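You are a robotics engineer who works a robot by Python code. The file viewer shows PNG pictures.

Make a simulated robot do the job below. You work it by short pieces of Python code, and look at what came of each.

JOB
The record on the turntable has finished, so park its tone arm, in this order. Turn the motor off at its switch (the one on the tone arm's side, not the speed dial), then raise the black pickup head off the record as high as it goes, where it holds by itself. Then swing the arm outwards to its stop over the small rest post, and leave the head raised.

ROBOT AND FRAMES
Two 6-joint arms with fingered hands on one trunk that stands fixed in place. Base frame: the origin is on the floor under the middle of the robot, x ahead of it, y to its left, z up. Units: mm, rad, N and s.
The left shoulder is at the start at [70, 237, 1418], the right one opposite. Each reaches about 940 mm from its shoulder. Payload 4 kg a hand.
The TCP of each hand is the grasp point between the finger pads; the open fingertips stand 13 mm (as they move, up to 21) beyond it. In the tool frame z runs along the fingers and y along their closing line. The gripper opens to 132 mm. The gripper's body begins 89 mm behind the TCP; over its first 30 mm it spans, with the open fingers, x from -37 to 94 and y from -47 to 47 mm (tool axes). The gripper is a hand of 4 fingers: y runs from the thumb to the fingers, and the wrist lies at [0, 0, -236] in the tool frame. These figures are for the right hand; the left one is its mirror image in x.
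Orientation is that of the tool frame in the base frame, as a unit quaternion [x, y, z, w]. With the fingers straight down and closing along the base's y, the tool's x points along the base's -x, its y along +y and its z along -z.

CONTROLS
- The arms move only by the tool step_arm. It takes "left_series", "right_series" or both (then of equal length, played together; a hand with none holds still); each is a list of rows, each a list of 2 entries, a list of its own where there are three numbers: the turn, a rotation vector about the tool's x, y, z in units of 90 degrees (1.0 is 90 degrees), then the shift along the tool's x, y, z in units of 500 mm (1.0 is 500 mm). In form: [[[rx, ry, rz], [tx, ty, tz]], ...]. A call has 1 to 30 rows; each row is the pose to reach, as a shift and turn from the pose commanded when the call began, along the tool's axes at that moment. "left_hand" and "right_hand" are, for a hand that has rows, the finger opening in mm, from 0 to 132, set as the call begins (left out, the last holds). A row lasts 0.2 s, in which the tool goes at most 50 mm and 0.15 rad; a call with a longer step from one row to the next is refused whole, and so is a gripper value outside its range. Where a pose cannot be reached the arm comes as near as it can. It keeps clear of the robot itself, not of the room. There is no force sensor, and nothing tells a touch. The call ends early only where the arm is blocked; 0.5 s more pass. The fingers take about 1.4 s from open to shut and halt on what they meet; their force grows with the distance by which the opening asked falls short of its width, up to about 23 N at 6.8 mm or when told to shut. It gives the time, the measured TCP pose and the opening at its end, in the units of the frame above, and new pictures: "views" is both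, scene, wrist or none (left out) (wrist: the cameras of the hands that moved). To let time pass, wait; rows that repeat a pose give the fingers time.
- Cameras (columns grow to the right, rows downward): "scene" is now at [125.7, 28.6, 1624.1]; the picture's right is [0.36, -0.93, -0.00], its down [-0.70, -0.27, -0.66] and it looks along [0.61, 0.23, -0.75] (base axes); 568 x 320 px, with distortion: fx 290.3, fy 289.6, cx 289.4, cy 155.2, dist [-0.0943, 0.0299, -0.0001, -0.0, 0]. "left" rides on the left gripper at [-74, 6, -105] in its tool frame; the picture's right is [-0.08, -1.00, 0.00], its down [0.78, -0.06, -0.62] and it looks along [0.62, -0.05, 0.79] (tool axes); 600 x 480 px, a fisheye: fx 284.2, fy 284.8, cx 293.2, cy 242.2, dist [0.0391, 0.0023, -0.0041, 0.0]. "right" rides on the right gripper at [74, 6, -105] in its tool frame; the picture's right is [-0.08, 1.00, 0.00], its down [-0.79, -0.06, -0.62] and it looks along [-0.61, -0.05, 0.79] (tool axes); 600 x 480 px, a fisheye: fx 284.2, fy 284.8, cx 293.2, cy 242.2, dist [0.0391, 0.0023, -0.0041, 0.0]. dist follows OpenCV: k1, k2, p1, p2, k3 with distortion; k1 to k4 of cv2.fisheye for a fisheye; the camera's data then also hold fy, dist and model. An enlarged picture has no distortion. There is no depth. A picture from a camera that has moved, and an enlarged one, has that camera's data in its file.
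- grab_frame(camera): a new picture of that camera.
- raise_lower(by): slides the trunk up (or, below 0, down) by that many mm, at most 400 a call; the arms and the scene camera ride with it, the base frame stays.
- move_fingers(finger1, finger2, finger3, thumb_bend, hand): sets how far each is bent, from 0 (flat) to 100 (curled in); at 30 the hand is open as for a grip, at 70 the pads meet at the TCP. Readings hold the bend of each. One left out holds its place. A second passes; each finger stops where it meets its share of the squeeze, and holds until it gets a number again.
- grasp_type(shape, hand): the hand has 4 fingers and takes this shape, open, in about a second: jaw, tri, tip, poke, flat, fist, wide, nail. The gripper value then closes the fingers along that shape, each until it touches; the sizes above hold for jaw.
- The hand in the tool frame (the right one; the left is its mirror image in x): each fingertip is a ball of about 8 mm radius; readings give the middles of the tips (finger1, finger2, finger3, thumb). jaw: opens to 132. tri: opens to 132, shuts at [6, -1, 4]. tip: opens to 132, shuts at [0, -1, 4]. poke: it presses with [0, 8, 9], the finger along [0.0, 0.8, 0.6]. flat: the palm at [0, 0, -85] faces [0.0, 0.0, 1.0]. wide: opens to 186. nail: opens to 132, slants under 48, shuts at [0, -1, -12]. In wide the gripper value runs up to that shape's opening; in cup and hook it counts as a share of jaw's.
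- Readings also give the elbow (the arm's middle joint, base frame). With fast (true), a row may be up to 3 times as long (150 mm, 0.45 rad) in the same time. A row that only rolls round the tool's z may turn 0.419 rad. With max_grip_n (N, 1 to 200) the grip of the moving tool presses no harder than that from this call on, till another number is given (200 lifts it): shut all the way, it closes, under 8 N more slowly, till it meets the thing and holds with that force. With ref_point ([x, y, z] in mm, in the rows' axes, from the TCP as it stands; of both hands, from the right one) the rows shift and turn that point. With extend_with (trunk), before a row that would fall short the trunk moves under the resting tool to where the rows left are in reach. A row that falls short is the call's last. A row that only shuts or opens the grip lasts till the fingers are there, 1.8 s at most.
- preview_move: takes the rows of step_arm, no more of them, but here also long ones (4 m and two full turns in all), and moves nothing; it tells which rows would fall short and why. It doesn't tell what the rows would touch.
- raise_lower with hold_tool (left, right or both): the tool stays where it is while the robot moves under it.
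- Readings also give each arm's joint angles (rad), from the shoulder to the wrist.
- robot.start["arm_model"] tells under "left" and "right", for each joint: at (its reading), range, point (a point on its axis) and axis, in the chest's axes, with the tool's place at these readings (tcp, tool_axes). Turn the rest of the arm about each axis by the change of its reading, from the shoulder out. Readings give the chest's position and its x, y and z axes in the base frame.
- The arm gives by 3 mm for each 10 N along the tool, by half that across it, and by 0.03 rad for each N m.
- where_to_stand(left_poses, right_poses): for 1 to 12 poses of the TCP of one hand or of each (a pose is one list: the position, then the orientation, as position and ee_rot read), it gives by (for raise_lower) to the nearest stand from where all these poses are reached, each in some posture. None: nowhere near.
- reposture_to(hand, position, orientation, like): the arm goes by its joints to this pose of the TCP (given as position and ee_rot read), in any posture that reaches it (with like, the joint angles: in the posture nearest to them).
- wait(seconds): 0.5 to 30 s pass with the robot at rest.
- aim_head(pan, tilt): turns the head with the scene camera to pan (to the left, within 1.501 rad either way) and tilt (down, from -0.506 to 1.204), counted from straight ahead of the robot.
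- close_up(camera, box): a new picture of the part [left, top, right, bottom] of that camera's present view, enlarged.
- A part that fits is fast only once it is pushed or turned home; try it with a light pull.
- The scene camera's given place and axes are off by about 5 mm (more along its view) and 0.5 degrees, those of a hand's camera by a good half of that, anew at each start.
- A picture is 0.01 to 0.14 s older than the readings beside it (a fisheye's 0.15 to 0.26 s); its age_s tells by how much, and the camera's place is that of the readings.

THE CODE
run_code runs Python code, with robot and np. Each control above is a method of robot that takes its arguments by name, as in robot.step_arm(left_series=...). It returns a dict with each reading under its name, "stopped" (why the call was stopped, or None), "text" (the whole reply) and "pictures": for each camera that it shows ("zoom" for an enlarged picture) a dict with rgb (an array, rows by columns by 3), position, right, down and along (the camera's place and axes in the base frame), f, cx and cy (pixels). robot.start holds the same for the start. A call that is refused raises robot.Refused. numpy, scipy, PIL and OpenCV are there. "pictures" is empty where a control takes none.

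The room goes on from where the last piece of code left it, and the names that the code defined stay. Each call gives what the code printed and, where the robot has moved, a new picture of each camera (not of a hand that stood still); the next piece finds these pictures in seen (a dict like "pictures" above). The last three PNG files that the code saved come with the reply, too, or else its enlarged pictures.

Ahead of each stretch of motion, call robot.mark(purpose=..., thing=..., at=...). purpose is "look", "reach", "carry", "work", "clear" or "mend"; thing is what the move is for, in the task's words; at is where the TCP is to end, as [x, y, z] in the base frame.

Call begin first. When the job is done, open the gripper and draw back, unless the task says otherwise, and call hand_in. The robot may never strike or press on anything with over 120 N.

Request:
begin()

```text
The code runs in /workdir/runs/start0.
t: 0.0
left_position: [699.2, 236.3, 1074.1]
left_ee_rot: [0.0, 1.0, 0.0, 0.0]
left_grip_width: 131.8
left_shape: jaw
left_bend: [30.0, 30.0, 30.0, 30.0]
left_fingertips: [[-22.9, 73.4, 5.2], [0.1, 73.8, 4.9], [22.6, 73.4, 5.7], [0.9, -75.3, 4.6]]
left_joint angles: [0.892, 0.0, 0.0, 1.045, 0.0, -1.937, 1.571]
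left_elbow: [369.2, 234.9, 1218.6]
right_position: [661.0, -451.1, 1111.1]
right_ee_rot: [0.0, 1.0, 0.0, 0.0]
right_grip_width: 132.0
right_shape: jaw
right_bend: [30.0, 30.0, 30.0, 30.0]
right_fingertips: [[23.0, 73.7, 5.6], [0.2, 74.1, 5.2], [-23.0, 74.0, 4.6], [-0.3, -75.3, 4.4]]
right_joint angles: [0.888, 0.405, 0.0, 1.079, 0.276, -1.993, -1.775]
right_elbow: [345.8, -379.4, 1235.6]
trunk travel left (down, up): [-901.0, 39.0]
chest position: [1.1, -0.1, 1417.9]
chest axes: [[1.0, 0.0, -0.0004], [0.0, 1.0, 0.0], [0.0004, 0.0, 1.0]]
head pan, tilt: [0.365, 0.853]
at 0 s; pictures: scene, right, left
```

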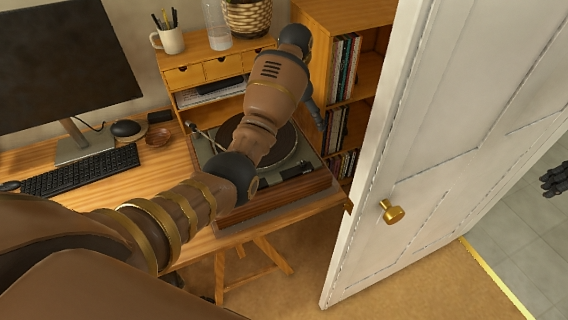

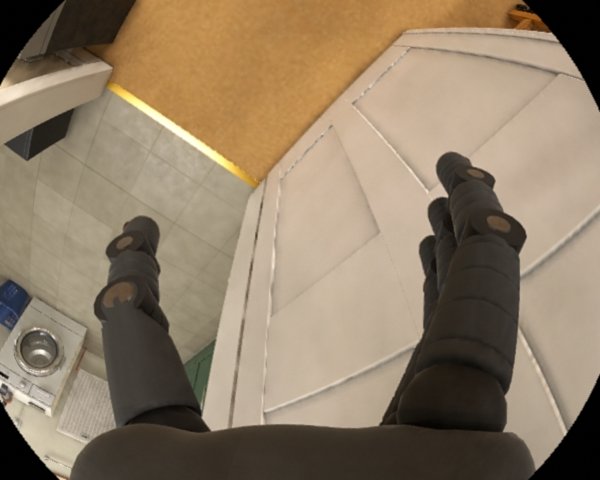

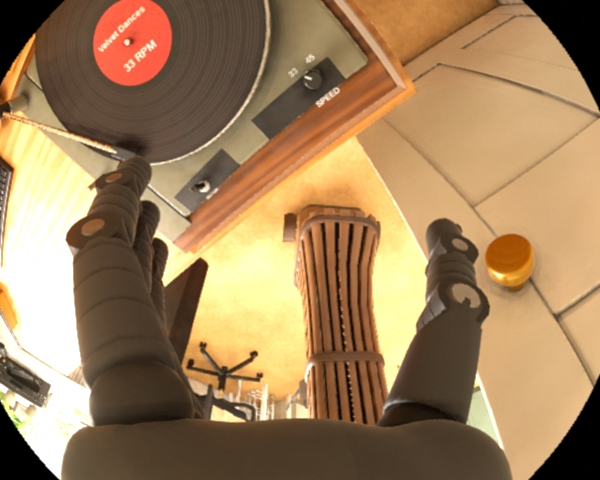

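```python
import numpy as np
from PIL import Image
print(robot.start.keys())
for k,p in robot.start['pictures'].items():
    print(k,{a:(b if a!='rgb' else b.shape) for a,b in p.items()})
print(robot.start['arm_model'])
def save(p,name,scale=1):
    im=Image.fromarray(np.asarray(p['rgb']).astype(np.uint8))
    if scale!=1: im=im.resize((int(im.width*scale),int(im.height*scale)),Image.LANCZOS)
    im.save(name)
z1=robot.close_up(camera='scene',box=[170,90,360,240])['pictures']['zoom']
z2=robot.close_up(camera='left',box=[0,60,260,270])['pictures']['zoom']
save(z1,'z1.png');save(z2,'z2.png')
save(robot.start['pictures']['left'],'l0.png',2)
print({a:(b if a!='rgb' else b.shape) for a,b in z1.items()})
print({a:(b if a!='rgb' else b.shape) for a,b in z2.items()})
```

```text
dict_keys(['stopped', 'text', 't', 'left_position', 'left_ee_rot', 'left_grip_width', 'left_shape', 'left_bend', 'left_fingertips', 'left_joint angles', 'left_elbow', 'right_position', 'right_ee_rot', 'right_grip_width', 'right_shape', 'right_bend', 'right_fingertips', 'right_joint angles', 'right_elbow', 'trunk travel left (down, up)', 'chest position', 'chest axes', 'head pan, tilt', 'pictures', 'arm_model'])
scene {'position': array([ 125.7,   28.6, 1624.1]), 'right': array([ 3.567e-01, -9.342e-01, -2.000e-04]), 'down': array([-0.7046, -0.2689, -0.6567]), 'along': array([ 0.6135,  0.2344, -0.7541]), 'f': 290.3, 'cx': 289.4, 'cy': 155.2, 'fy': 289.6, 'dist': array([-0.0943,  0.0299, -0.0001, -0.    ,  0.    ]), 'model': 'radial', 'age_s': 0.024, 'rgb': (320, 568, 3)}
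right {'position': array([ 587.6, -446.6, 1215.5]), 'right': array([7.800e-02, 9.969e-01, 9.000e-04]), 'down': array([ 0.784 , -0.0619,  0.6176]), 'along': array([ 0.6159, -0.0475, -0.7864]), 'f': 284.2, 'cx': 293.2, 'cy': 242.2, 'fy': 284.8, 'dist': array([ 0.0391,  0.0023, -0.0041,  0.    ]), 'model': 'fisheye', 'age_s': 0.206, 'rgb': (480, 600, 3)}
left {'position': array([ 772.9,  243. , 1179. ]), 'right': array([ 7.69e-02, -9.97e-01, -2.00e-04]), 'down': array([-0.7844, -0.0607,  0.6173]), 'along': array([-0.6154, -0.0473, -0.7868]), 'f': 284.2, 'cx': 293.2, 'cy': 242.2, 'fy': 284.8, 'dist': array([ 0.0391,  0.0023, -0.0041,  0.    ]), 'model': 'fisheye', 'age_s': 0.227, 'rgb': (480, 600, 3)}
{'left': {'at': [0.89204, 0.0, 0.0, 1.0458, 0.0, -1.93766, 1.5708], 'range': [[-1.15192, 2.96706], [-0.40143, 2.56563], [0.0, 0.0], [0.03491, 2.51327], [-2.86234, 2.86234], [-2.00713, 2.00713], [-3.00197, 3.00197]], 'point': [[69.4, 163.8, 0.3], [69.4, 236.8, 0.3], [153.2, 236.8, -67.2], [368.1, 236.8, -200.3], [481.4, 236.8, -190.2], [698.1, 236.8, -106.8], [698.2, 236.8, -161.8]], 'axis': [[0.0, -1.0, 0.0], [0.6276, 0.0, 0.7786], [0.0, 0.0, 0.0], [0.0001, -1.0, 0.0], [-0.9333, 0.0, -0.3591], [0.0001, -1.0, 0.0], [-0.0004, 0.0, 1.0]], 'slides': [False, False, False, False, False, False, False], 'tcp': [698.2, 236.8, -343.1], 'tool_axes': [[-1.0, -0.0001, -0.0004], [-0.0001, 1.0, 0.0], [0.0004, 0.0, -1.0]]}, 'right': {'at': [0.88872, 0.40544, 0.0, 1.07896, 0.27646, -1.99404, -1.7757], 'range': [[-1.15192, 2.96706], [-0.40143, 2.56563], [0.0, 0.0], [0.03491, 2.51327], [-2.86234, 2.86234], [-2.00713, 2.00713], [-3.00197, 3.00197]], 'point': [[69.4, -163.7, 0.3], [69.4, -236.7, 0.3], [146.2, -279.1, -62.0], [344.9, -378.0, -182.9], [452.8, -409.3, -165.4], [660.1, -452.5, -69.9],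 [660.1, -452.5, -124.9]], 'axis': [[0.0, -1.0, 0.0], [-0.6301, 0.0, -0.7765], [0.0, 0.0, 0.0], [-0.3063, -0.9189, 0.2485], [0.8924, -0.1862, 0.4111], [-0.2041, -0.9789, -0.0004], [0.0005, 0.0003, -1.0]], 'slides': [False, False, False, False, False, False, False], 'tcp': [660.2, -452.5, -306.3], 'tool_axes': [[-1.0, 0.0007, -0.0005], [0.0007, 1.0, 0.0003], [0.0005, 0.0003, -1.0]]}}
{'position': array([ 125.7,   28.6, 1624.1]), 'right': array([ 3.567e-01, -9.342e-01, -2.000e-04]), 'down': array([-0.7046, -0.2689, -0.6567]), 'along': array([ 0.6134,  0.2344, -0.7541]), 'f': 602.8, 'cx': 336.4, 'cy': 138.4, 'age_s': 0.042, 'rgb': (319, 568, 3)}
{'position': array([ 772.9,  243. , 1179. ]), 'right': array([ 7.69e-02, -9.97e-01, -2.00e-04]), 'down': array([-0.7844, -0.0607,  0.6173]), 'along': array([-0.6154, -0.0473, -0.7868]), 'f': 261.9, 'cx': 561.4, 'cy': 561.4, 'age_s': 0.211, 'rgb': (600, 600, 3)}
at 3 s; pictures: z1.png, z2.png, l0.png
```

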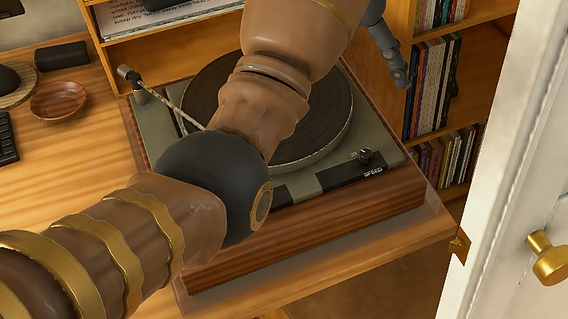

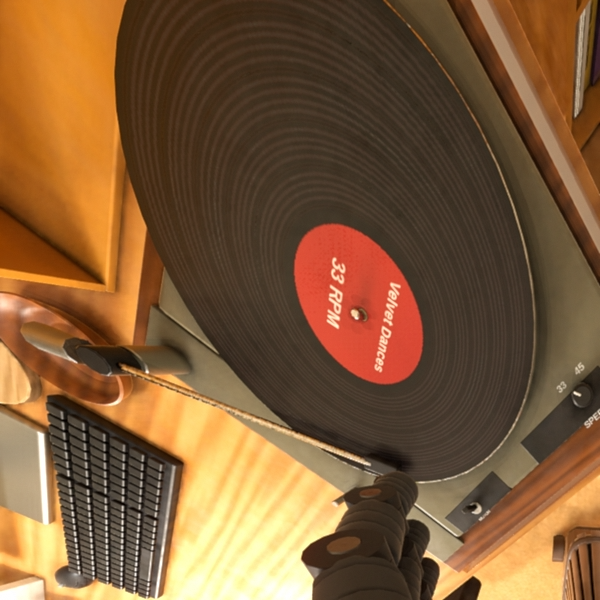

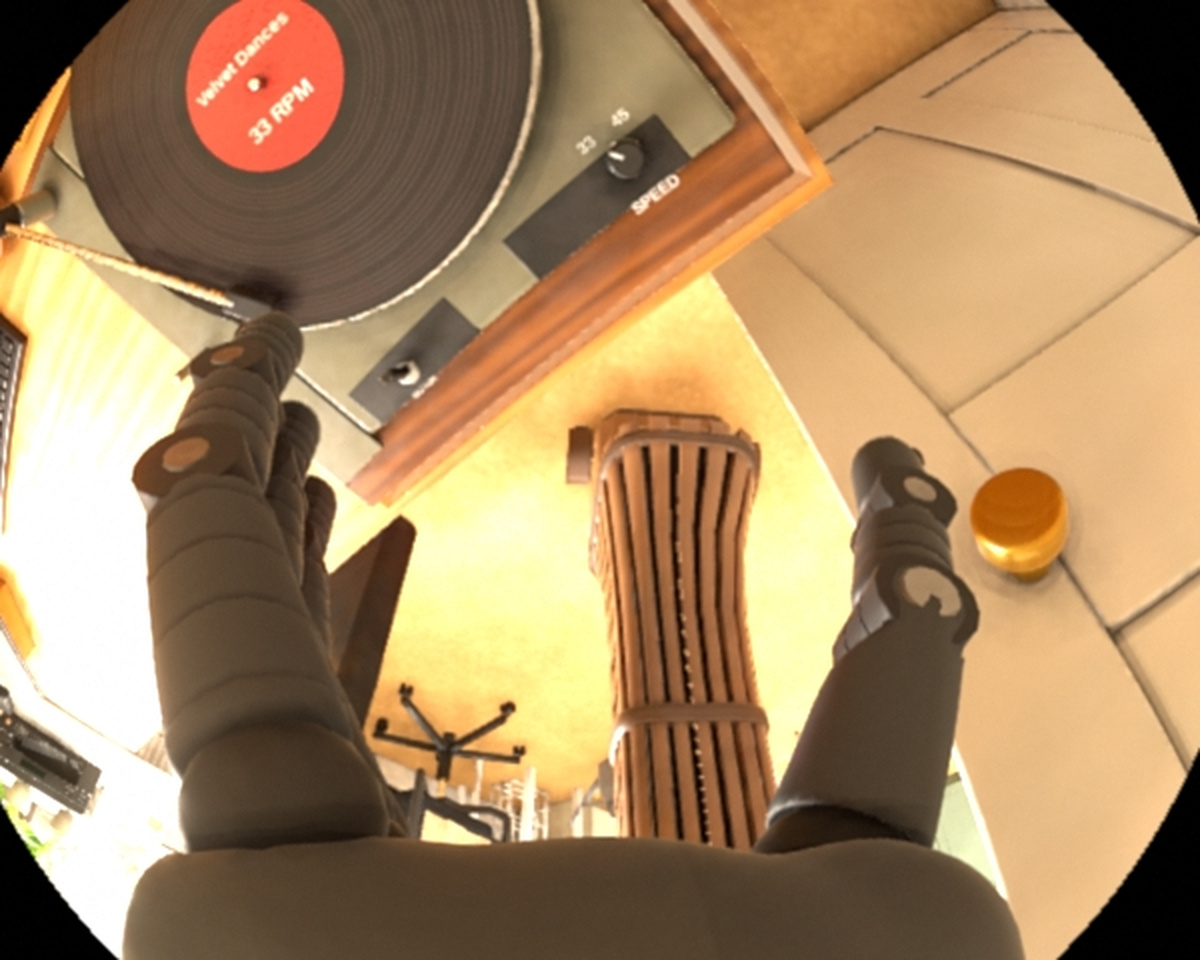

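```python
L0=robot.grab_frame(camera='left')['pictures']['left']
S0=robot.grab_frame(camera='scene')['pictures']['scene']
za=robot.close_up(camera='left',box=[160,140,250,230])['pictures']['zoom']
zb=robot.close_up(camera='left',box=[70,110,170,210])['pictures']['zoom']
zc=robot.close_up(camera='scene',box=[175,105,270,175])['pictures']['zoom']
zd=robot.close_up(camera='scene',box=[245,135,340,205])['pictures']['zoom']
save(za,'za.png',1.5);save(zb,'zb.png',1.5);save(zc,'zc.png',2)
```

```text
at 6 s; pictures: za.png, zb.png, zc.png
```

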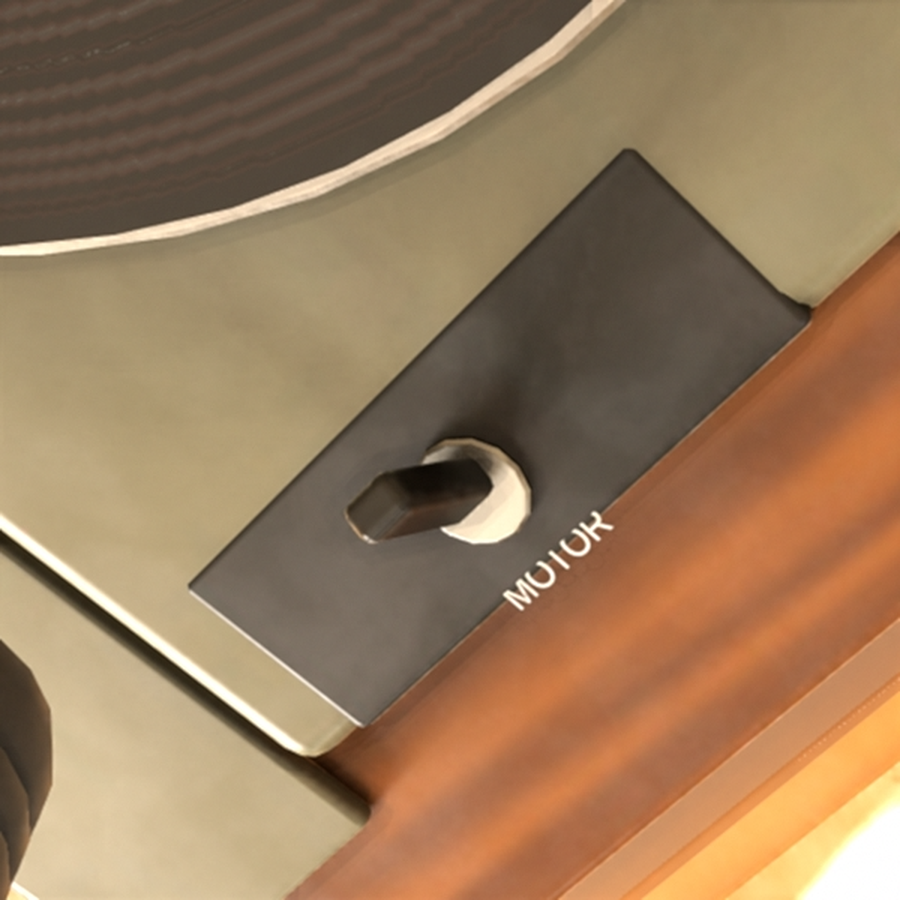

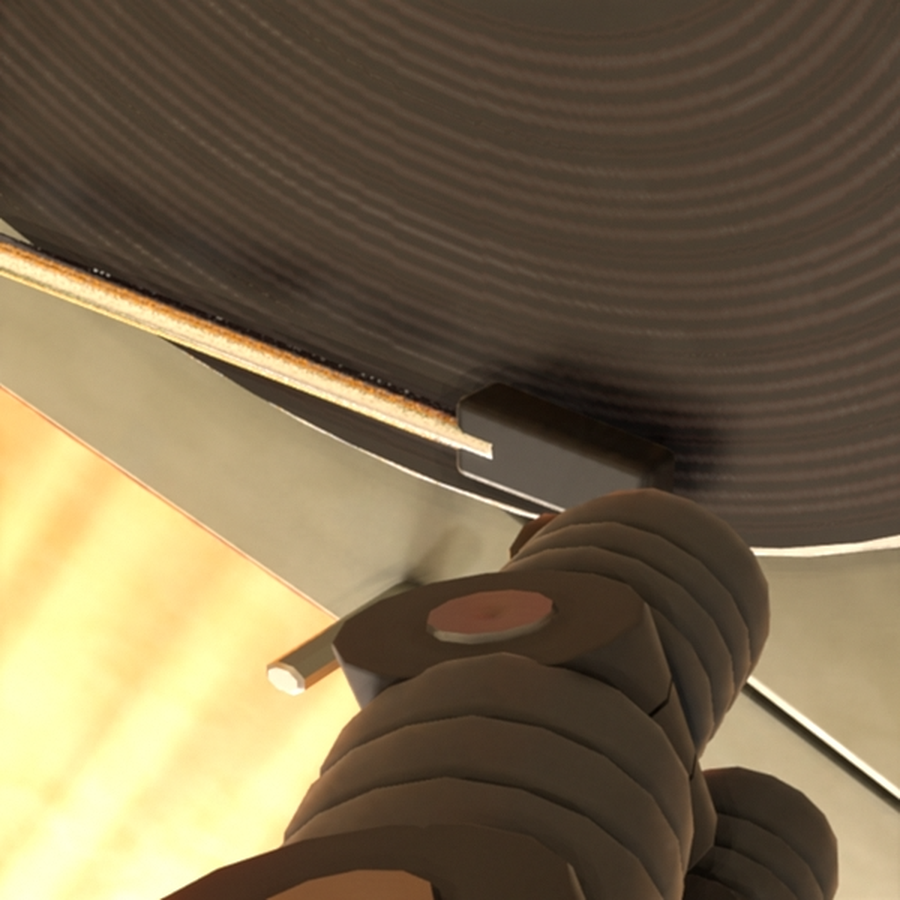

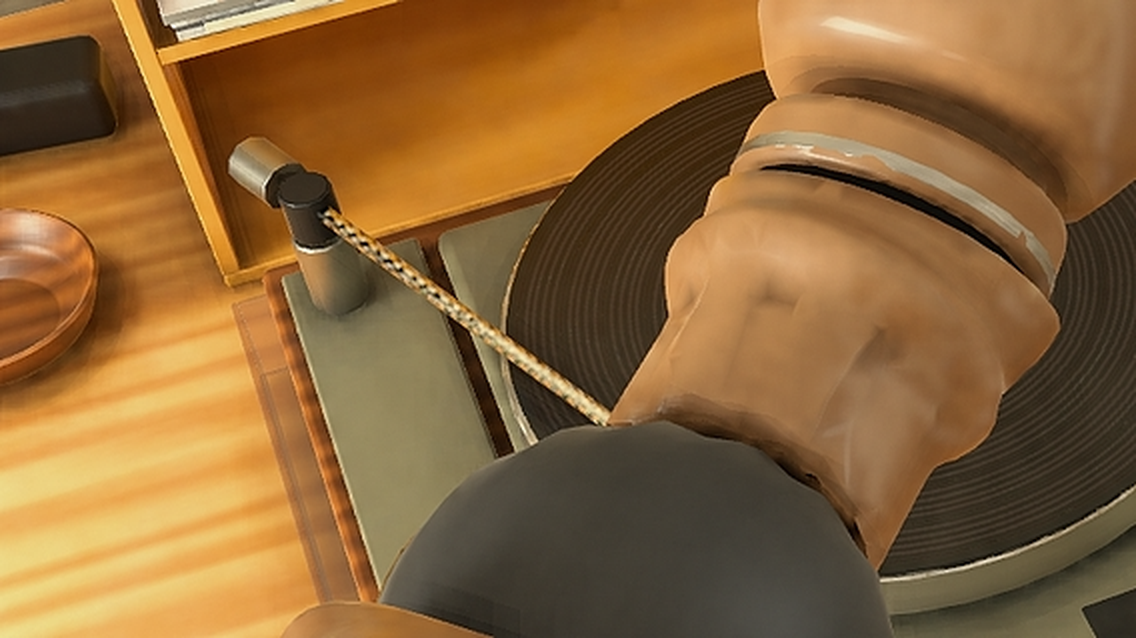

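```python
import cv2
from scipy.spatial.transform import Rotation as Rot
def ray(p,u,v):
    R=np.array([p['right'],p['down'],p['along']]).T
    if p.get('model')=='fisheye':
        K=np.array([[p['f'],0,p['cx']],[0,p['fy'],p['cy']],[0,0,1.]])
        x=(u-p['cx'])/p['f'];y=(v-p['cy'])/p['fy'];td=np.hypot(x,y);k=p['dist'];t=td
        for i in range(20):
            t=td/(1+k[0]*t**2+k[1]*t**4+k[2]*t**6+k[3]*t**8)
        d=np.array([x/td*np.sin(t),y/td*np.sin(t),np.cos(t)])
    elif p.get('model')=='radial':
        K=np.array([[p['f'],0,p['cx']],[0,p['fy'],p['cy']],[0,0,1.]])
        x,y=cv2.undistortPoints(np.array([[[u,v]]],float),K,np.array(p['dist']))[0,0]
        d=np.array([x,y,1])
    else:
        d=np.array([(u-p['cx'])/p['f'],(v-p['cy'])/p.get('fy',p['f']),1])
    d=R@d
    return np.array(p['position'],float),d/np.linalg.norm(d)
def proj(p,X):
    R=np.array([p['right'],p['down'],p['along']])
    c=R@(np.array(X,float)-p['position'])
    if p.get('model')=='fisheye':
        r=np.hypot(c[0],c[1]);t=np.arctan2(r,c[2]);k=p['dist']
        td=t*(1+k[0]*t**2+k[1]*t**4+k[2]*t**6+k[3]*t**8)
        return np.array([p['cx']+p['f']*td*c[0]/r,p['cy']+p['fy']*td*c[1]/r])
    x,y=c[0]/c[2],c[1]/c[2]
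    if p.get('model')=='radial':
        k=p['dist'];r2=x*x+y*y;s=1+k[0]*r2+k[1]*r2*r2
        x,y=x*s,y*s
    return np.array([p['cx']+p['f']*x,p['cy']+p.get('fy',p['f'])*y])
def tri(*rays):
    A=np.zeros((3,3));b=np.zeros(3)
    for o,d in rays:
        M=np.eye(3)-np.outer(d,d);A+=M;b+=M@o
    X=np.linalg.solve(A,b)
    return X.round(1),[round(float(np.linalg.norm(np.cross(X-o,d))),1) for o,d in rays]
def onz(r,z):
    o,d=r;return (o+d*(z-o[2])/d[2]).round(1)
def sray(p,u,v,s): # pixel in picture scaled by s
    return ray(p,(u+.5)/s-.5,(v+.5)/s-.5)
ze=robot.close_up(camera='left',box=[240,35,370,165])['pictures']['zoom']
zf=robot.close_up(camera='left',box=[0,70,70,140])['pictures']['zoom']
save(zd,'zd.png',2);save(ze,'ze.png',1.5);save(zf,'zf.png',1.5)
for z in (za,zb,zc,zd,ze,zf): print({a:(b if a!='rgb' else b.shape) for a,b in z.items()})
```

```text
{'position': array([ 772.9,  243. , 1179. ]), 'right': array([ 7.69e-02, -9.97e-01, -3.00e-04]), 'down': array([-0.7844, -0.0607,  0.6172]), 'along': array([-0.6154, -0.0473, -0.7868]), 'f': 1621.9, 'cx': 848.4, 'cy': 659.6, 'age_s': 0.217, 'rgb': (600, 600, 3)}
{'position': array([ 772.9,  243. , 1179. ]), 'right': array([ 7.69e-02, -9.97e-01, -3.00e-04]), 'down': array([-0.7844, -0.0607,  0.6172]), 'along': array([-0.6154, -0.0473, -0.7868]), 'f': 1013.6, 'cx': 1067.1, 'cy': 676.1, 'age_s': 0.203, 'rgb': (600, 600, 3)}
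{'position': array([ 125.7,   28.6, 1624.1]), 'right': array([ 3.567e-01, -9.342e-01, -2.000e-04]), 'down': array([-0.7046, -0.2689, -0.6567]), 'along': array([ 0.6134,  0.2344, -0.7542]), 'f': 1299.1, 'cx': 587.7, 'cy': 228.8, 'age_s': 0.044, 'rgb': (319, 568, 3)}
{'position': array([ 125.7,   28.6, 1624.1]), 'right': array([ 3.567e-01, -9.342e-01, -2.000e-04]), 'down': array([-0.7046, -0.2689, -0.6567]), 'along': array([ 0.6134,  0.2344, -0.7542]), 'f': 1312.5, 'cx': 269.9, 'cy': 91.9, 'age_s': 0.026, 'rgb': (319, 568, 3)}
{'position': array([ 772.9,  243. , 1179. ]), 'right': array([ 7.69e-02, -9.97e-01, -2.00e-04]), 'down': array([-0.7844, -0.0607,  0.6172]), 'along': array([-0.6154, -0.0473, -0.7868]), 'f': 980.2, 'cx': 248.6, 'cy': 871.4, 'age_s': 0.203, 'rgb': (600, 600, 3)}
{'position': array([ 772.9,  243. , 1179. ]), 'right': array([ 7.69e-02, -9.97e-01, -3.00e-04]), 'down': array([-0.7844, -0.0607,  0.6173]), 'along': array([-0.6154, -0.0473, -0.7868]), 'f': 357.1, 'cx': 765.6, 'cy': 765.6, 'age_s': 0.22, 'rgb': (600, 600, 3)}
at 9 s; pictures: zd.png, ze.png, zf.png
```

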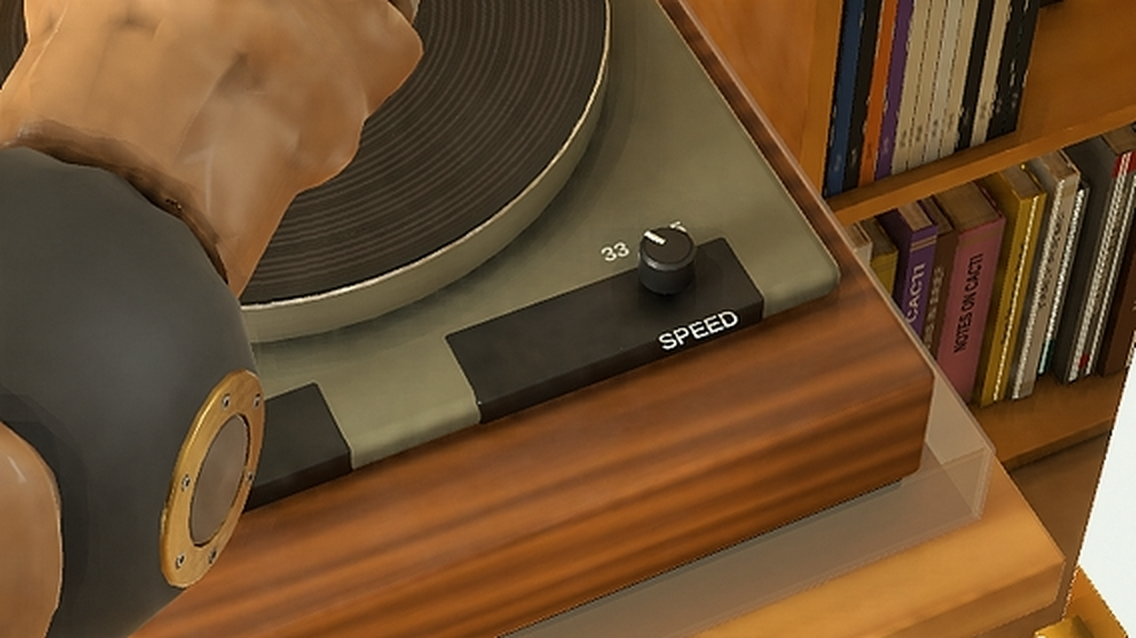

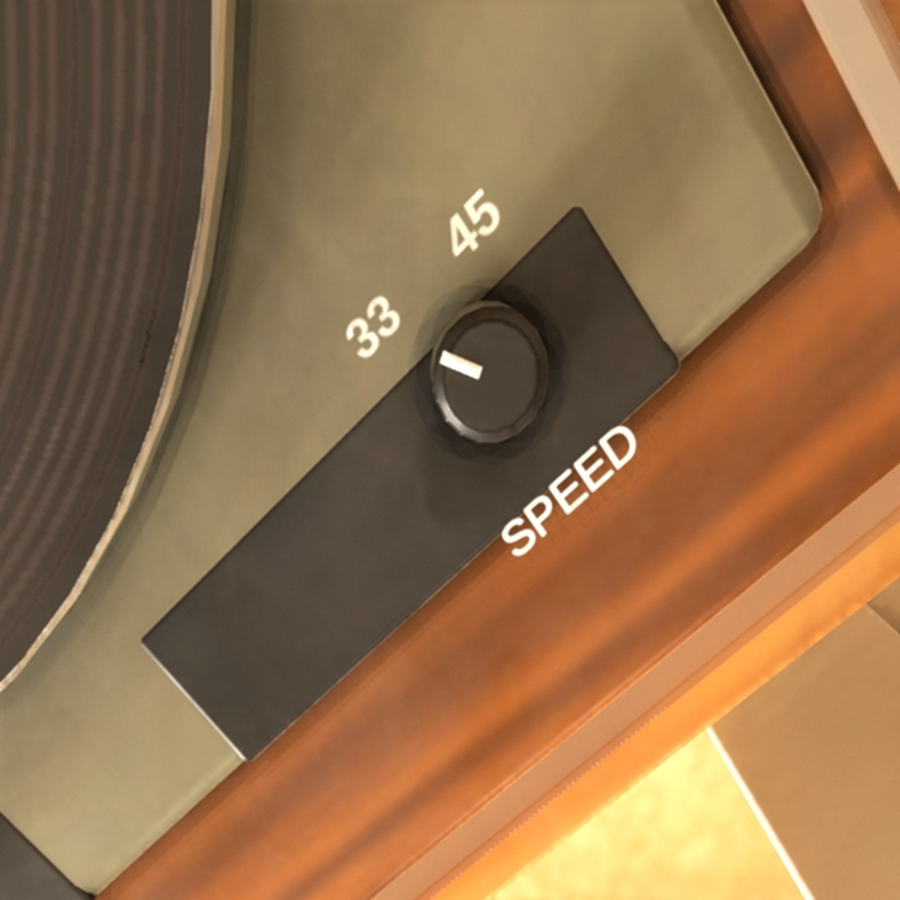

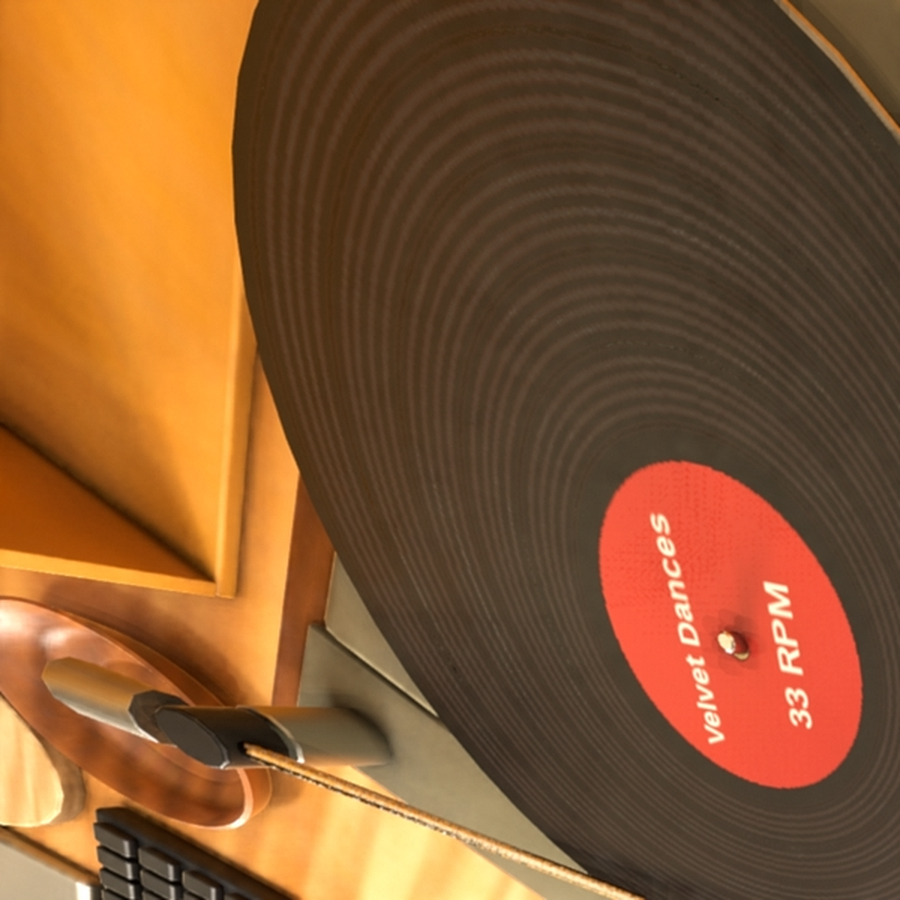

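```python
P={}
P['spd_BL']=tri(sray(zd,446,337,2),sray(ze,142,641,1.5))
P['spd_BR']=tri(sray(zd,723,238,2),sray(ze,579,207,1.5))
P['dialtop']=tri(sray(zd,667,245,2),sray(ze,490,377,1.5))
P['mot_BR']=tri(sray(zd,315,383,2),sray(za,630,149,1.5))
P['33']=tri(sray(zd,615,251,2),sray(ze,372,327,1.5))
P['pivtop']=tri(sray(zc,304,187,2),sray(zf,192,735,1.5))
P['tubeRoot']=tri(sray(zc,327,215,2),sray(zf,248,751,1.5))
P['deckcorner']=tri(sray(zc,416,239,2),sray(zf,312,622,1.5))
for k,v in P.items(): print(k,v)
```

```text
spd_BL (array([685.1, 284.3, 831.7]), [3.3, 3.3])
spd_BR (array([769.1, 200.7, 830.7]), [3.0, 3.0])
dialtop (array([742.4, 215.5, 850.4]), [3.0, 3.0])
mot_BR (array([647.3, 321.8, 832.5]), [3.3, 3.3])
33 (array([747.1, 238.2, 832. ]), [3.2, 3.2])
pivtop (array([738.2, 651.1, 886.6]), [2.5, 2.5])
tubeRoot (array([733.1, 639.1, 880.4]), [3.5, 3.5])
deckcorner (array([781.1, 641.1, 821.8]), [3.0, 3.0])
at 9 s; pictures: none, as the robot has not moved
```

```python
zd0=831
for n,(z,u,v) in dict(spd_BL=(ze,142,641),spd_BR=(ze,579,207),spdFL=(ze,246,761),spdFR=(ze,680,366),motBR=(za,630,149),motBL=(za,189,588),motFL=(za,364,726),motFR=(za,810,316),collar=(za,478,492)).items():
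    print(n,onz(sray(z,u,v,1.5),zd0))
for h in (835,840,845,850,855,860): print('levertip',h,onz(sray(za,378,508,1.5),h), 'base',onz(sray(za,470,487,1.5),h))
for h in (850,860,870,880):
    print('head',h,[onz(sray(zb,u,v,1.5),h) for u,v in [(458,402),(458,470),(668,478),(492,450)]])
    print('tube',h,[onz(sray(zb,u,v,1.5),h) for u,v in [(0,255),(450,432)]])
    print('post top',h,onz(sray(zb,286,679,1.5),h))
print('postbase',onz(sray(zb,415,592,1.5),828))
for h in (845,850,855): 
    print('rec',h,onz(sray(zf,735,648,1.5),h),[onz(ray(L0,u,v),h) for u,v in [(267,30),(240,115),(160,163),(37,60)]])
```

```text
spd_BL [684.1 287.7 831. ]
spd_BR [768.  203.6 831. ]
spdFL [659.7 264.1 831. ]
spdFR [744.3 179.3 831. ]
motBR [646.  325.5 831. ]
motBL [569.2 402.4 831. ]
motFL [544.9 378.2 831. ]
motFR [622.9 300.8 831. ]
collar [589.9 353.9 831. ]
levertip 835 [588.1 368.4 835. ] base [592.8 353.7 835. ]
levertip 840 [590.7 366.6 840. ] base [595.4 352.1 840. ]
levertip 845 [593.4 364.8 845. ] base [598.  350.5 845. ]
levertip 850 [596.1 363.  850. ] base [600.6 348.9 850. ]
levertip 855 [598.8 361.2 855. ] base [603.2 347.3 855. ]
levertip 860 [601.5 359.3 860. ] base [605.9 345.7 860. ]
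head 850 [array([659.4, 473.9, 850. ]), array([644.8, 479.4, 850. ]), array([646.5, 434.9, 850. ]), array([649.7, 470.5, 850. ])]
tube 850 [array([681.4, 553.4, 850. ]), array([652.9, 478. , 850. ])]
post top 850 [591.5 538.4 850. ]
head 860 [array([662.8, 466.9, 860. ]), array([648.7, 472.2, 860. ]), array([650.3, 429.1, 860. ]), array([653.5, 463.6, 860. ])]
tube 860 [array([684.1, 543.9, 860. ]), array([656.5, 470.8, 860. ])]
post top 860 [597.  529.4 860. ]
head 870 [array([666.3, 459.9, 870. ]), array([652.6, 465. , 870. ]), array([654.2, 423.2, 870. ]), array([657.2, 456.7, 870. ])]
tube 870 [array([686.9, 534.5, 870. ]), array([660.2, 463.7, 870. ])]
post top 870 [602.5 520.4 870. ]
head 880 [array([669.7, 452.9, 880. ]), array([656.5, 457.8, 880. ]), array([658. , 417.4, 880. ]), array([660.9, 449.8, 880. ])]
tube 880 [array([689.7, 525.1, 880. ]), array([663.8, 456.6, 880. ])]
post top 880 [608.  511.4 880. ]
postbase [605.3 516.8 828. ]
rec 845 [787.2 433.9 845. ] [array([792.8, 272.4, 845. ]), array([694.5, 299.3, 845. ]), array([630.5, 408.7, 845. ]), array([793. , 587.8, 845. ])]
rec 850 [787. 431. 850.] [array([792.5, 271.9, 850. ]), array([695.6, 298.4, 850. ]), array([632.6, 406.3, 850. ]), array([792.7, 582.6, 850. ])]
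rec 855 [786.8 428.2 855. ] [array([792.2, 271.5, 855. ]), array([696.8, 297.6, 855. ]), array([634.8, 403.8, 855. ]), array([792.4, 577.5, 855. ])]
at 9 s; pictures: none, as the robot has not moved
```

```python
print('door bottom edge',onz(ray(S0,322,308),10),onz(ray(S0,462,238),10))
print('desk corner',tri(ray(S0,349,198),ray(L0,415,90)))
AM=robot.start['arm_model']['left']
from scipy.optimize import least_squares
chest=np.array(robot.start['chest position'],float)
def fk(q,ch=chest):
    T=np.eye(4);pts=[]
    for i in range(7):
        a=np.array(AM['axis'][i]);p=np.array(AM['point'][i])
        pts.append(T[:3,:3]@p+T[:3,3]+ch)
        if np.linalg.norm(a)<.5: continue
        R=Rot.from_rotvec(a/np.linalg.norm(a)*(q[i]-AM['at'][i])).as_matrix()
        M=np.eye(4);M[:3,:3]=R;M[:3,3]=p-R@p;T=T@M
    return T[:3,:3]@np.array(AM['tcp'])+T[:3,3]+ch,T[:3,:3]@np.array(AM['tool_axes']).T,pts
def ik(p,R,q0=None,ch=chest):
    q0=np.array(AM['at'] if q0 is None else q0);idx=[0,1,3,4,5,6]
    def f(x):
        q=np.zeros(7);q[idx]=x;pp,RR,_=fk(q,ch)
        return np.r_[pp-p,200*Rot.from_matrix(RR@R.T).as_rotvec()]
    rg=np.array(AM['range'])[idx]
    s=least_squares(f,q0[idx],bounds=(rg[:,0],rg[:,1]))
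    q=np.zeros(7);q[idx]=s.x
    return q.round(2),round(float(np.linalg.norm(s.fun)),1)
R0=Rot.from_quat([0,1,0,0]).as_matrix()
def ori(yaw,tilt):
    # yaw about vertical (deg); tilt: fingers lean towards the camera side (-x of the tool)
    return Rot.from_euler('z',yaw,degrees=True).as_matrix()@R0@Rot.from_euler('y',-tilt,degrees=True).as_matrix()
print(ori(45,20).round(2))
for tilt in (0,10,20,30):
    for nm,p,yaw in (('sw',[612,376,855],45),('swend',[585,348,855],45),('head',[656,440,868],69),('rest',[578,491,900],45)):
        q,e=ik(np.array(p),ori(yaw,tilt));pts=fk(q)[2]
        print(tilt,nm,q,e,'elbow',pts[3].round(),'wrist',pts[5].round())
```

```text
door bottom edge [522.3   0.9  10. ] [1187.2 -690.1   10. ]
desk corner (array([740.9,  36.1, 716.9]), [7.2, 7.2])
[[-0.66 -0.71  0.24]
 [-0.66  0.71  0.24]
 [-0.34  0.   -0.94]]
0 sw [ 0.54  0.24  0.    0.98  0.21 -1.53  2.22] 0.0 elbow [ 276.  322. 1136.] wrist [ 613.  373. 1093.]
0 swend [ 0.43  0.21  0.    1.16  0.19 -1.6   2.27] 0.0 elbow [ 245.  311. 1113.] wrist [ 586.  346. 1091.]
0 head [ 0.83  0.31  0.    0.48  0.21 -1.34  2.5 ] 0.0 elbow [ 344.  346. 1211.] wrist [ 654.  443. 1103.]
0 rest [ 0.49  0.48  0.    1.07  0.42 -1.61  2.13] 0.0 elbow [ 248.  402. 1152.] wrist [ 579.  491. 1137.]
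10 sw [ 0.42  0.21  0.    1.16  0.08 -1.46  2.28] 0.0 elbow [ 242.  311. 1111.] wrist [ 582.  346. 1086.]
10 swend [ 0.33  0.17  0.    1.31  0.05 -1.51  2.31] 0.0 elbow [ 215.  297. 1094.] wrist [ 557.  317. 1088.]
10 head [ 0.68  0.27  0.    0.76  0.06 -1.37  2.61] 0.0 elbow [ 312.  332. 1169.] wrist [ 641.  404. 1101.]
10 rest [ 0.36  0.48  0.    1.27  0.34 -1.52  2.22] 0.0 elbow [ 212.  402. 1132.] wrist [ 549.  463. 1135.]
20 sw [ 0.32  0.17  0.    1.28 -0.08 -1.36  2.33] 0.0 elbow [ 211.  297. 1093.] wrist [ 553.  319. 1073.]
20 swend [ 0.24  0.12  0.    1.41 -0.12 -1.4   2.35] 0.0 elbow [ 186.  280. 1080.] wrist [ 528.  290. 1077.]
20 head [ 0.59  0.22  0.    0.89 -0.13 -1.34  2.69] 0.0 elbow [ 291.  315. 1145.] wrist [ 625.  367. 1088.]
20 rest [ 0.25  0.46  0.    1.41  0.22 -1.41  2.29] 0.0 elbow [ 180.  396. 1115.] wrist [ 521.  434. 1123.]
30 sw [ 0.24  0.12  0.    1.36 -0.26 -1.23  2.39] 0.0 elbow [ 186.  280. 1080.] wrist [ 528.  292. 1060.]
30 swend [ 0.16  0.07  0.    1.47 -0.31 -1.26  2.4 ] 0.0 elbow [ 158.  262. 1070.] wrist [ 501.  266. 1059.]
30 head [ 0.53  0.16  0.    0.96 -0.35 -1.28  2.77] 0.0 elbow [ 276.  294. 1129.] wrist [ 613.  329. 1073.]
30 rest [ 0.16  0.43  0.    1.5   0.06 -1.29  2.36] 0.0 elbow [ 153.  386. 1102.] wrist [ 496.  409. 1106.]
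at 9 s; pictures: none, as the robot has not moved
```

```python
from scipy.spatial.transform import Slerp
cmd={'p':np.array(robot.start['left_position'],float),'R':R0.copy()}
def rows_for(poses):
    rows=[]
    for p,R in poses:
        rv=Rot.from_matrix(cmd['R'].T@R).as_rotvec()/(np.pi/2)
        t=cmd['R'].T@(np.array(p,float)-cmd['p'])/500
        rows.append([[float(x) for x in rv],[float(x) for x in t]])
    return rows
def line(p1,R1,n,p0=None,R0_=None,ease=True):
    p0=cmd['p'] if p0 is None else np.array(p0,float);Ra=cmd['R'] if R0_ is None else R0_
    sl=Slerp([0,1],Rot.from_matrix([Ra,R1]));out=[]
    for i in range(1,n+1):
        s=i/n
        if ease: s=0.5-0.5*np.cos(np.pi*s)
        out.append((p0+(np.array(p1,float)-p0)*s,sl(min(s,1)).as_matrix()))
    return out
def go(poses,**kw):
    r=robot.step_arm(left_series=rows_for(poses),**kw)
    cmd['p']=np.array(poses[-1][0],float);cmd['R']=poses[-1][1]
    Rm=Rot.from_quat(r['left_ee_rot']).as_matrix()
    print('t',r['t'],'stopped',r['stopped'],'pos',r['left_position'],'err',(np.array(r['left_position'])-cmd['p']).round(1),'rot err',np.degrees(Rot.from_matrix(Rm@cmd['R'].T).as_rotvec()).round(2),'w',r['left_grip_width'])
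    print('tips',r['left_fingertips'],'q',r['left_joint angles'],'chest',r['chest position'])
    return r
hov=np.array([614,378,920.])
poses=line(hov,ori(45,0),10)
print(robot.preview_move(left_series=rows_for(poses))['text'])
robot.mark(purpose='reach',thing='motor switch',at=[614,378,855])
r=robot.grasp_type(shape='tip',hand='left')
print(r['left_fingertips'],r['left_position'])
r=go(poses,left_hand=0,max_grip_n=10)
```

```text
every row is in reach
left fingertips at the last pose, as now bent (base frame): [[577.0, 447.0, 916.0], [561.0, 431.0, 916.0], [545.0, 415.0, 916.0], [667.0, 325.0, 917.0]]
[[-23.3, 100.1, -10.2], [0.1, 73.8, 4.9], [22.5, 100.2, -9.9], [0.9, -75.3, 4.6]] [699.2, 236.3, 1074.1]
t 15.1 stopped None pos [612.4, 380.3, 920.3] err [-1.6  2.3  0.3] rot err [-0.26  0.02 -0.33] w 76.5
tips [[-23.1, 101.1, -12.0], [0.0, 41.8, 5.1], [22.8, 102.2, -11.7], [0.1, -51.3, 4.1]] q [0.538, 0.279, 0.0, 1.164, 0.246, -1.714, 2.241] chest [1.1, -0.1, 1417.9]
at 15 s; pictures: scene, left
```

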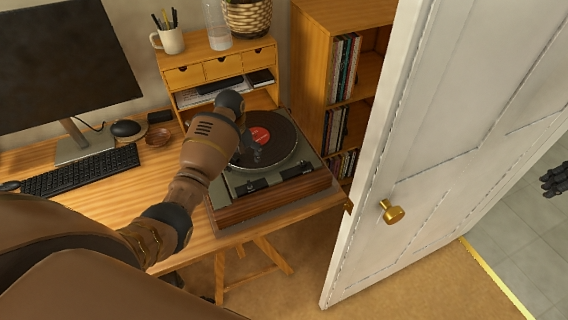

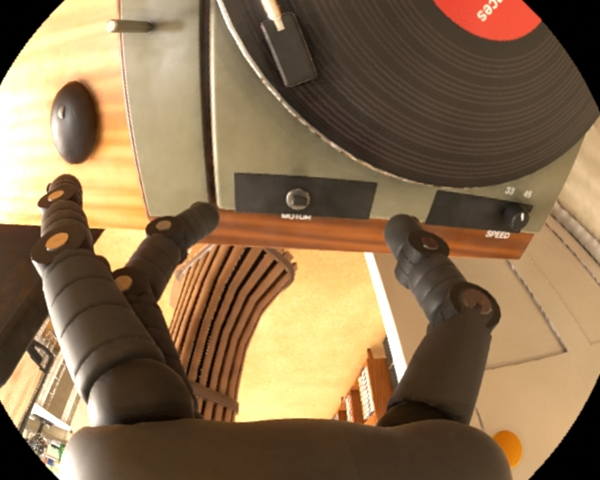

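```python
g=robot.grab_frame(camera='left');L1=g['pictures']['left'];print(g['text'])
ya=robot.close_up(camera='left',box=[258,160,338,240])['pictures']['zoom']
yb=robot.close_up(camera='left',box=[235,0,335,100])['pictures']['zoom']
yc=robot.close_up(camera='scene',box=[215,150,310,215])['pictures']['zoom']
yd=robot.close_up(camera='left',box=[95,0,175,60])['pictures']['zoom']
save(ya,'ya.png',1.5);save(yb,'yb.png',1.5);save(yc,'yc.png',2)
```

```text
taken
at 19 s; pictures: ya.png, yb.png, yc.png
```

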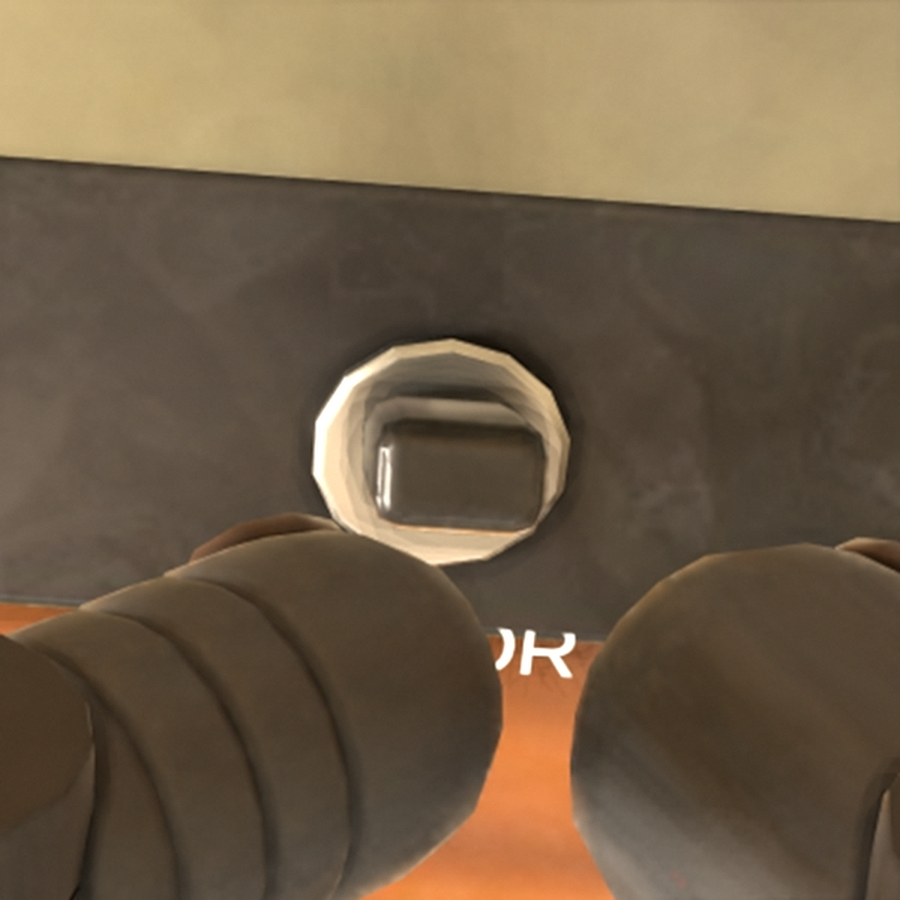

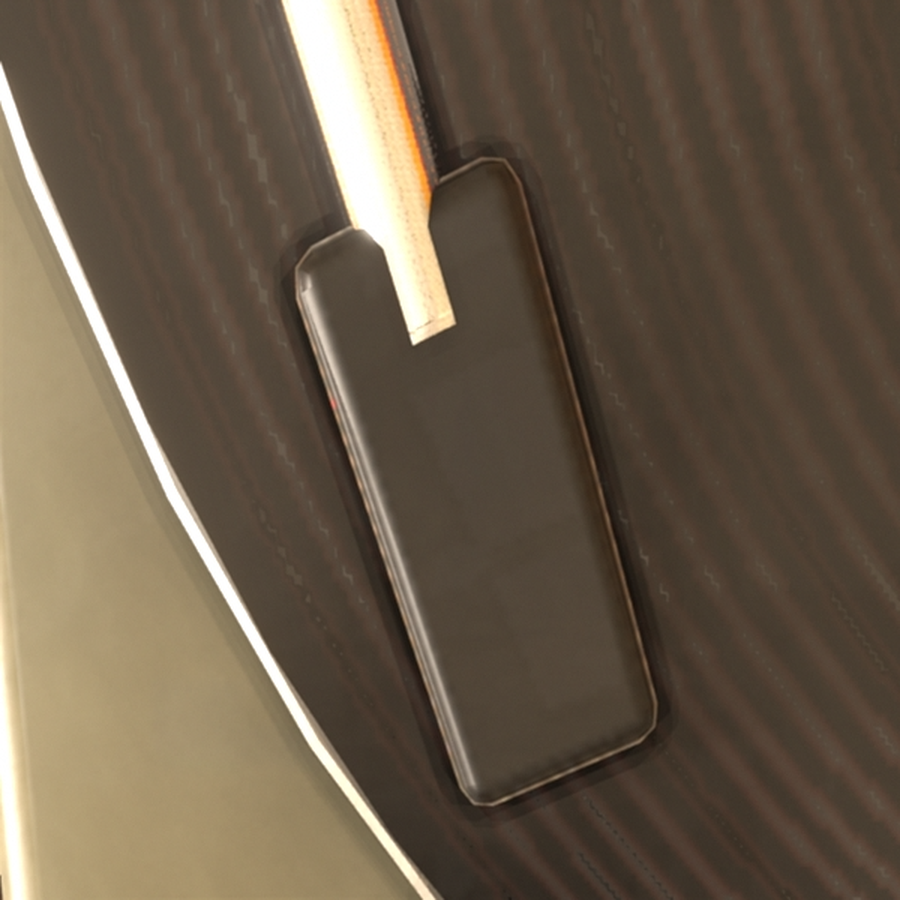

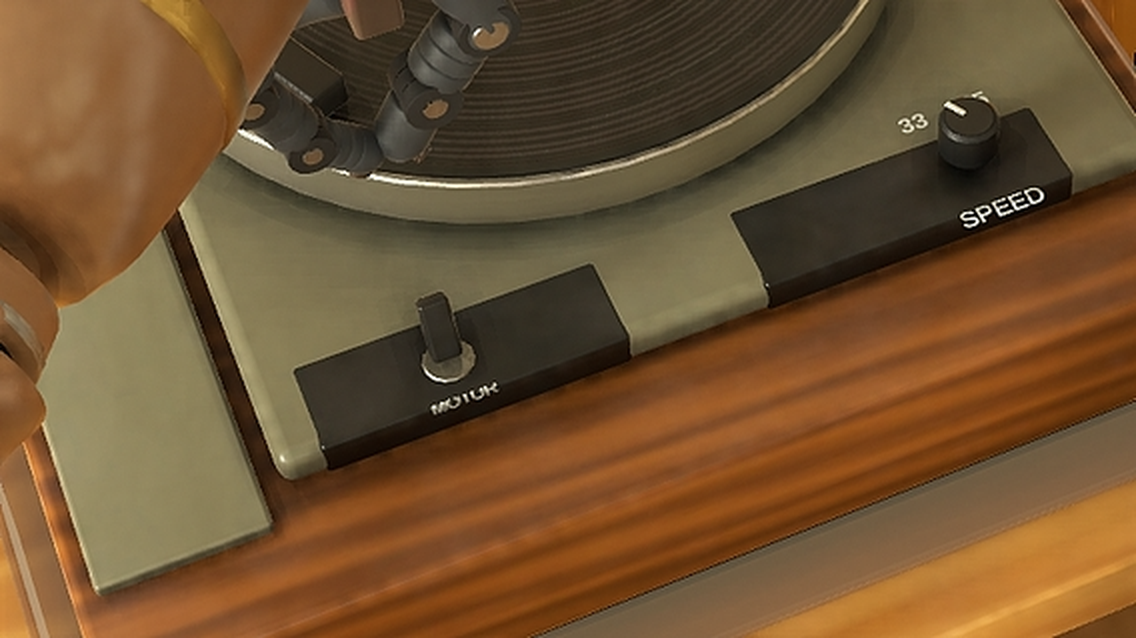

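```python
ye=robot.close_up(camera='left',box=[220,150,400,240])['pictures']['zoom']
save(yd,'yd.png',1.5);save(ye,'ye.png',2);save(L1,'L1.png',2)
print({a:(b if a!='rgb' else b.shape) for a,b in ya.items()})
a=sray(za,378,508,1.5);b=sray(ya,462,476,1.5);c=sray(yc,431,297,2)
print('lever tip',tri(a,b),tri(b,c),tri(a,b,c))
a=sray(za,478,492,1.5);b=sray(ya,441,450,1.5);c=sray(yc,448,360,2)
print('collar',tri(a,b),tri(b,c),tri(a,b,c))
print('tube end on head',tri(sray(zb,492,450,1.5),sray(yb,434,334,1.5)))
print('head back-left',tri(sray(zb,459,472,1.5),sray(yb,300,262,1.5)))
print('head back-right',tri(sray(zb,459,402,1.5),sray(yb,505,158,1.5)))
print('post top',tri(sray(zb,286,679,1.5),ray(L1,111,26)))
print('motBL',tri(sray(za,189,588,1.5),ray(L1,234,173)),tri(sray(yc,295,369,2),ray(L1,234,173)))
print('motBR',tri(sray(za,630,149,1.5),ray(L1,377,183)),tri(sray(yc,593,264,2),ray(L1,377,183)))
```

```text
{'position': array([ 662.8,  436.5, 1026.2]), 'right': array([ 0.7615, -0.6482,  0.0019]), 'down': array([-0.5104, -0.5978,  0.6182]), 'along': array([-0.3996, -0.4717, -0.786 ]), 'f': 2066.1, 'cx': 263.8, 'cy': 615.5, 'age_s': 0.205, 'rgb': (600, 600, 3)}
lever tip (array([602.3, 359.8, 859. ]), [1.3, 1.3]) (array([601.7, 356.5, 852.1]), [0.8, 0.8]) (array([601. , 358. , 855.1]), [3.3, 1.3, 3.0])
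collar (array([594.5, 352.1, 836.8]), [1.4, 1.4]) (array([593.9, 348.9, 829.5]), [0.7, 0.7]) (array([593. , 350.3, 832.6]), [3.3, 1.4, 2.9])
tube end on head (array([664.2, 445.9, 886.4]), [1.1, 1.1])
head back-left (array([659.7, 453.9, 886.4]), [1.4, 1.4])
head back-right (array([673. , 449. , 886.5]), [1.3, 1.3])
post top (array([605.3, 517.4, 873.7]), [0.8, 0.8])
motBL (array([574.1, 399.5, 837.1]), [1.2, 1.2]) (array([572.3, 397. , 828.7]), [1.4, 1.4])
motBR (array([649.9, 324.5, 837.3]), [1.6, 1.6]) (array([650.7, 319.5, 827.5]), [0.0, 0.0])
at 21 s; pictures: yd.png, ye.png, L1.png
```

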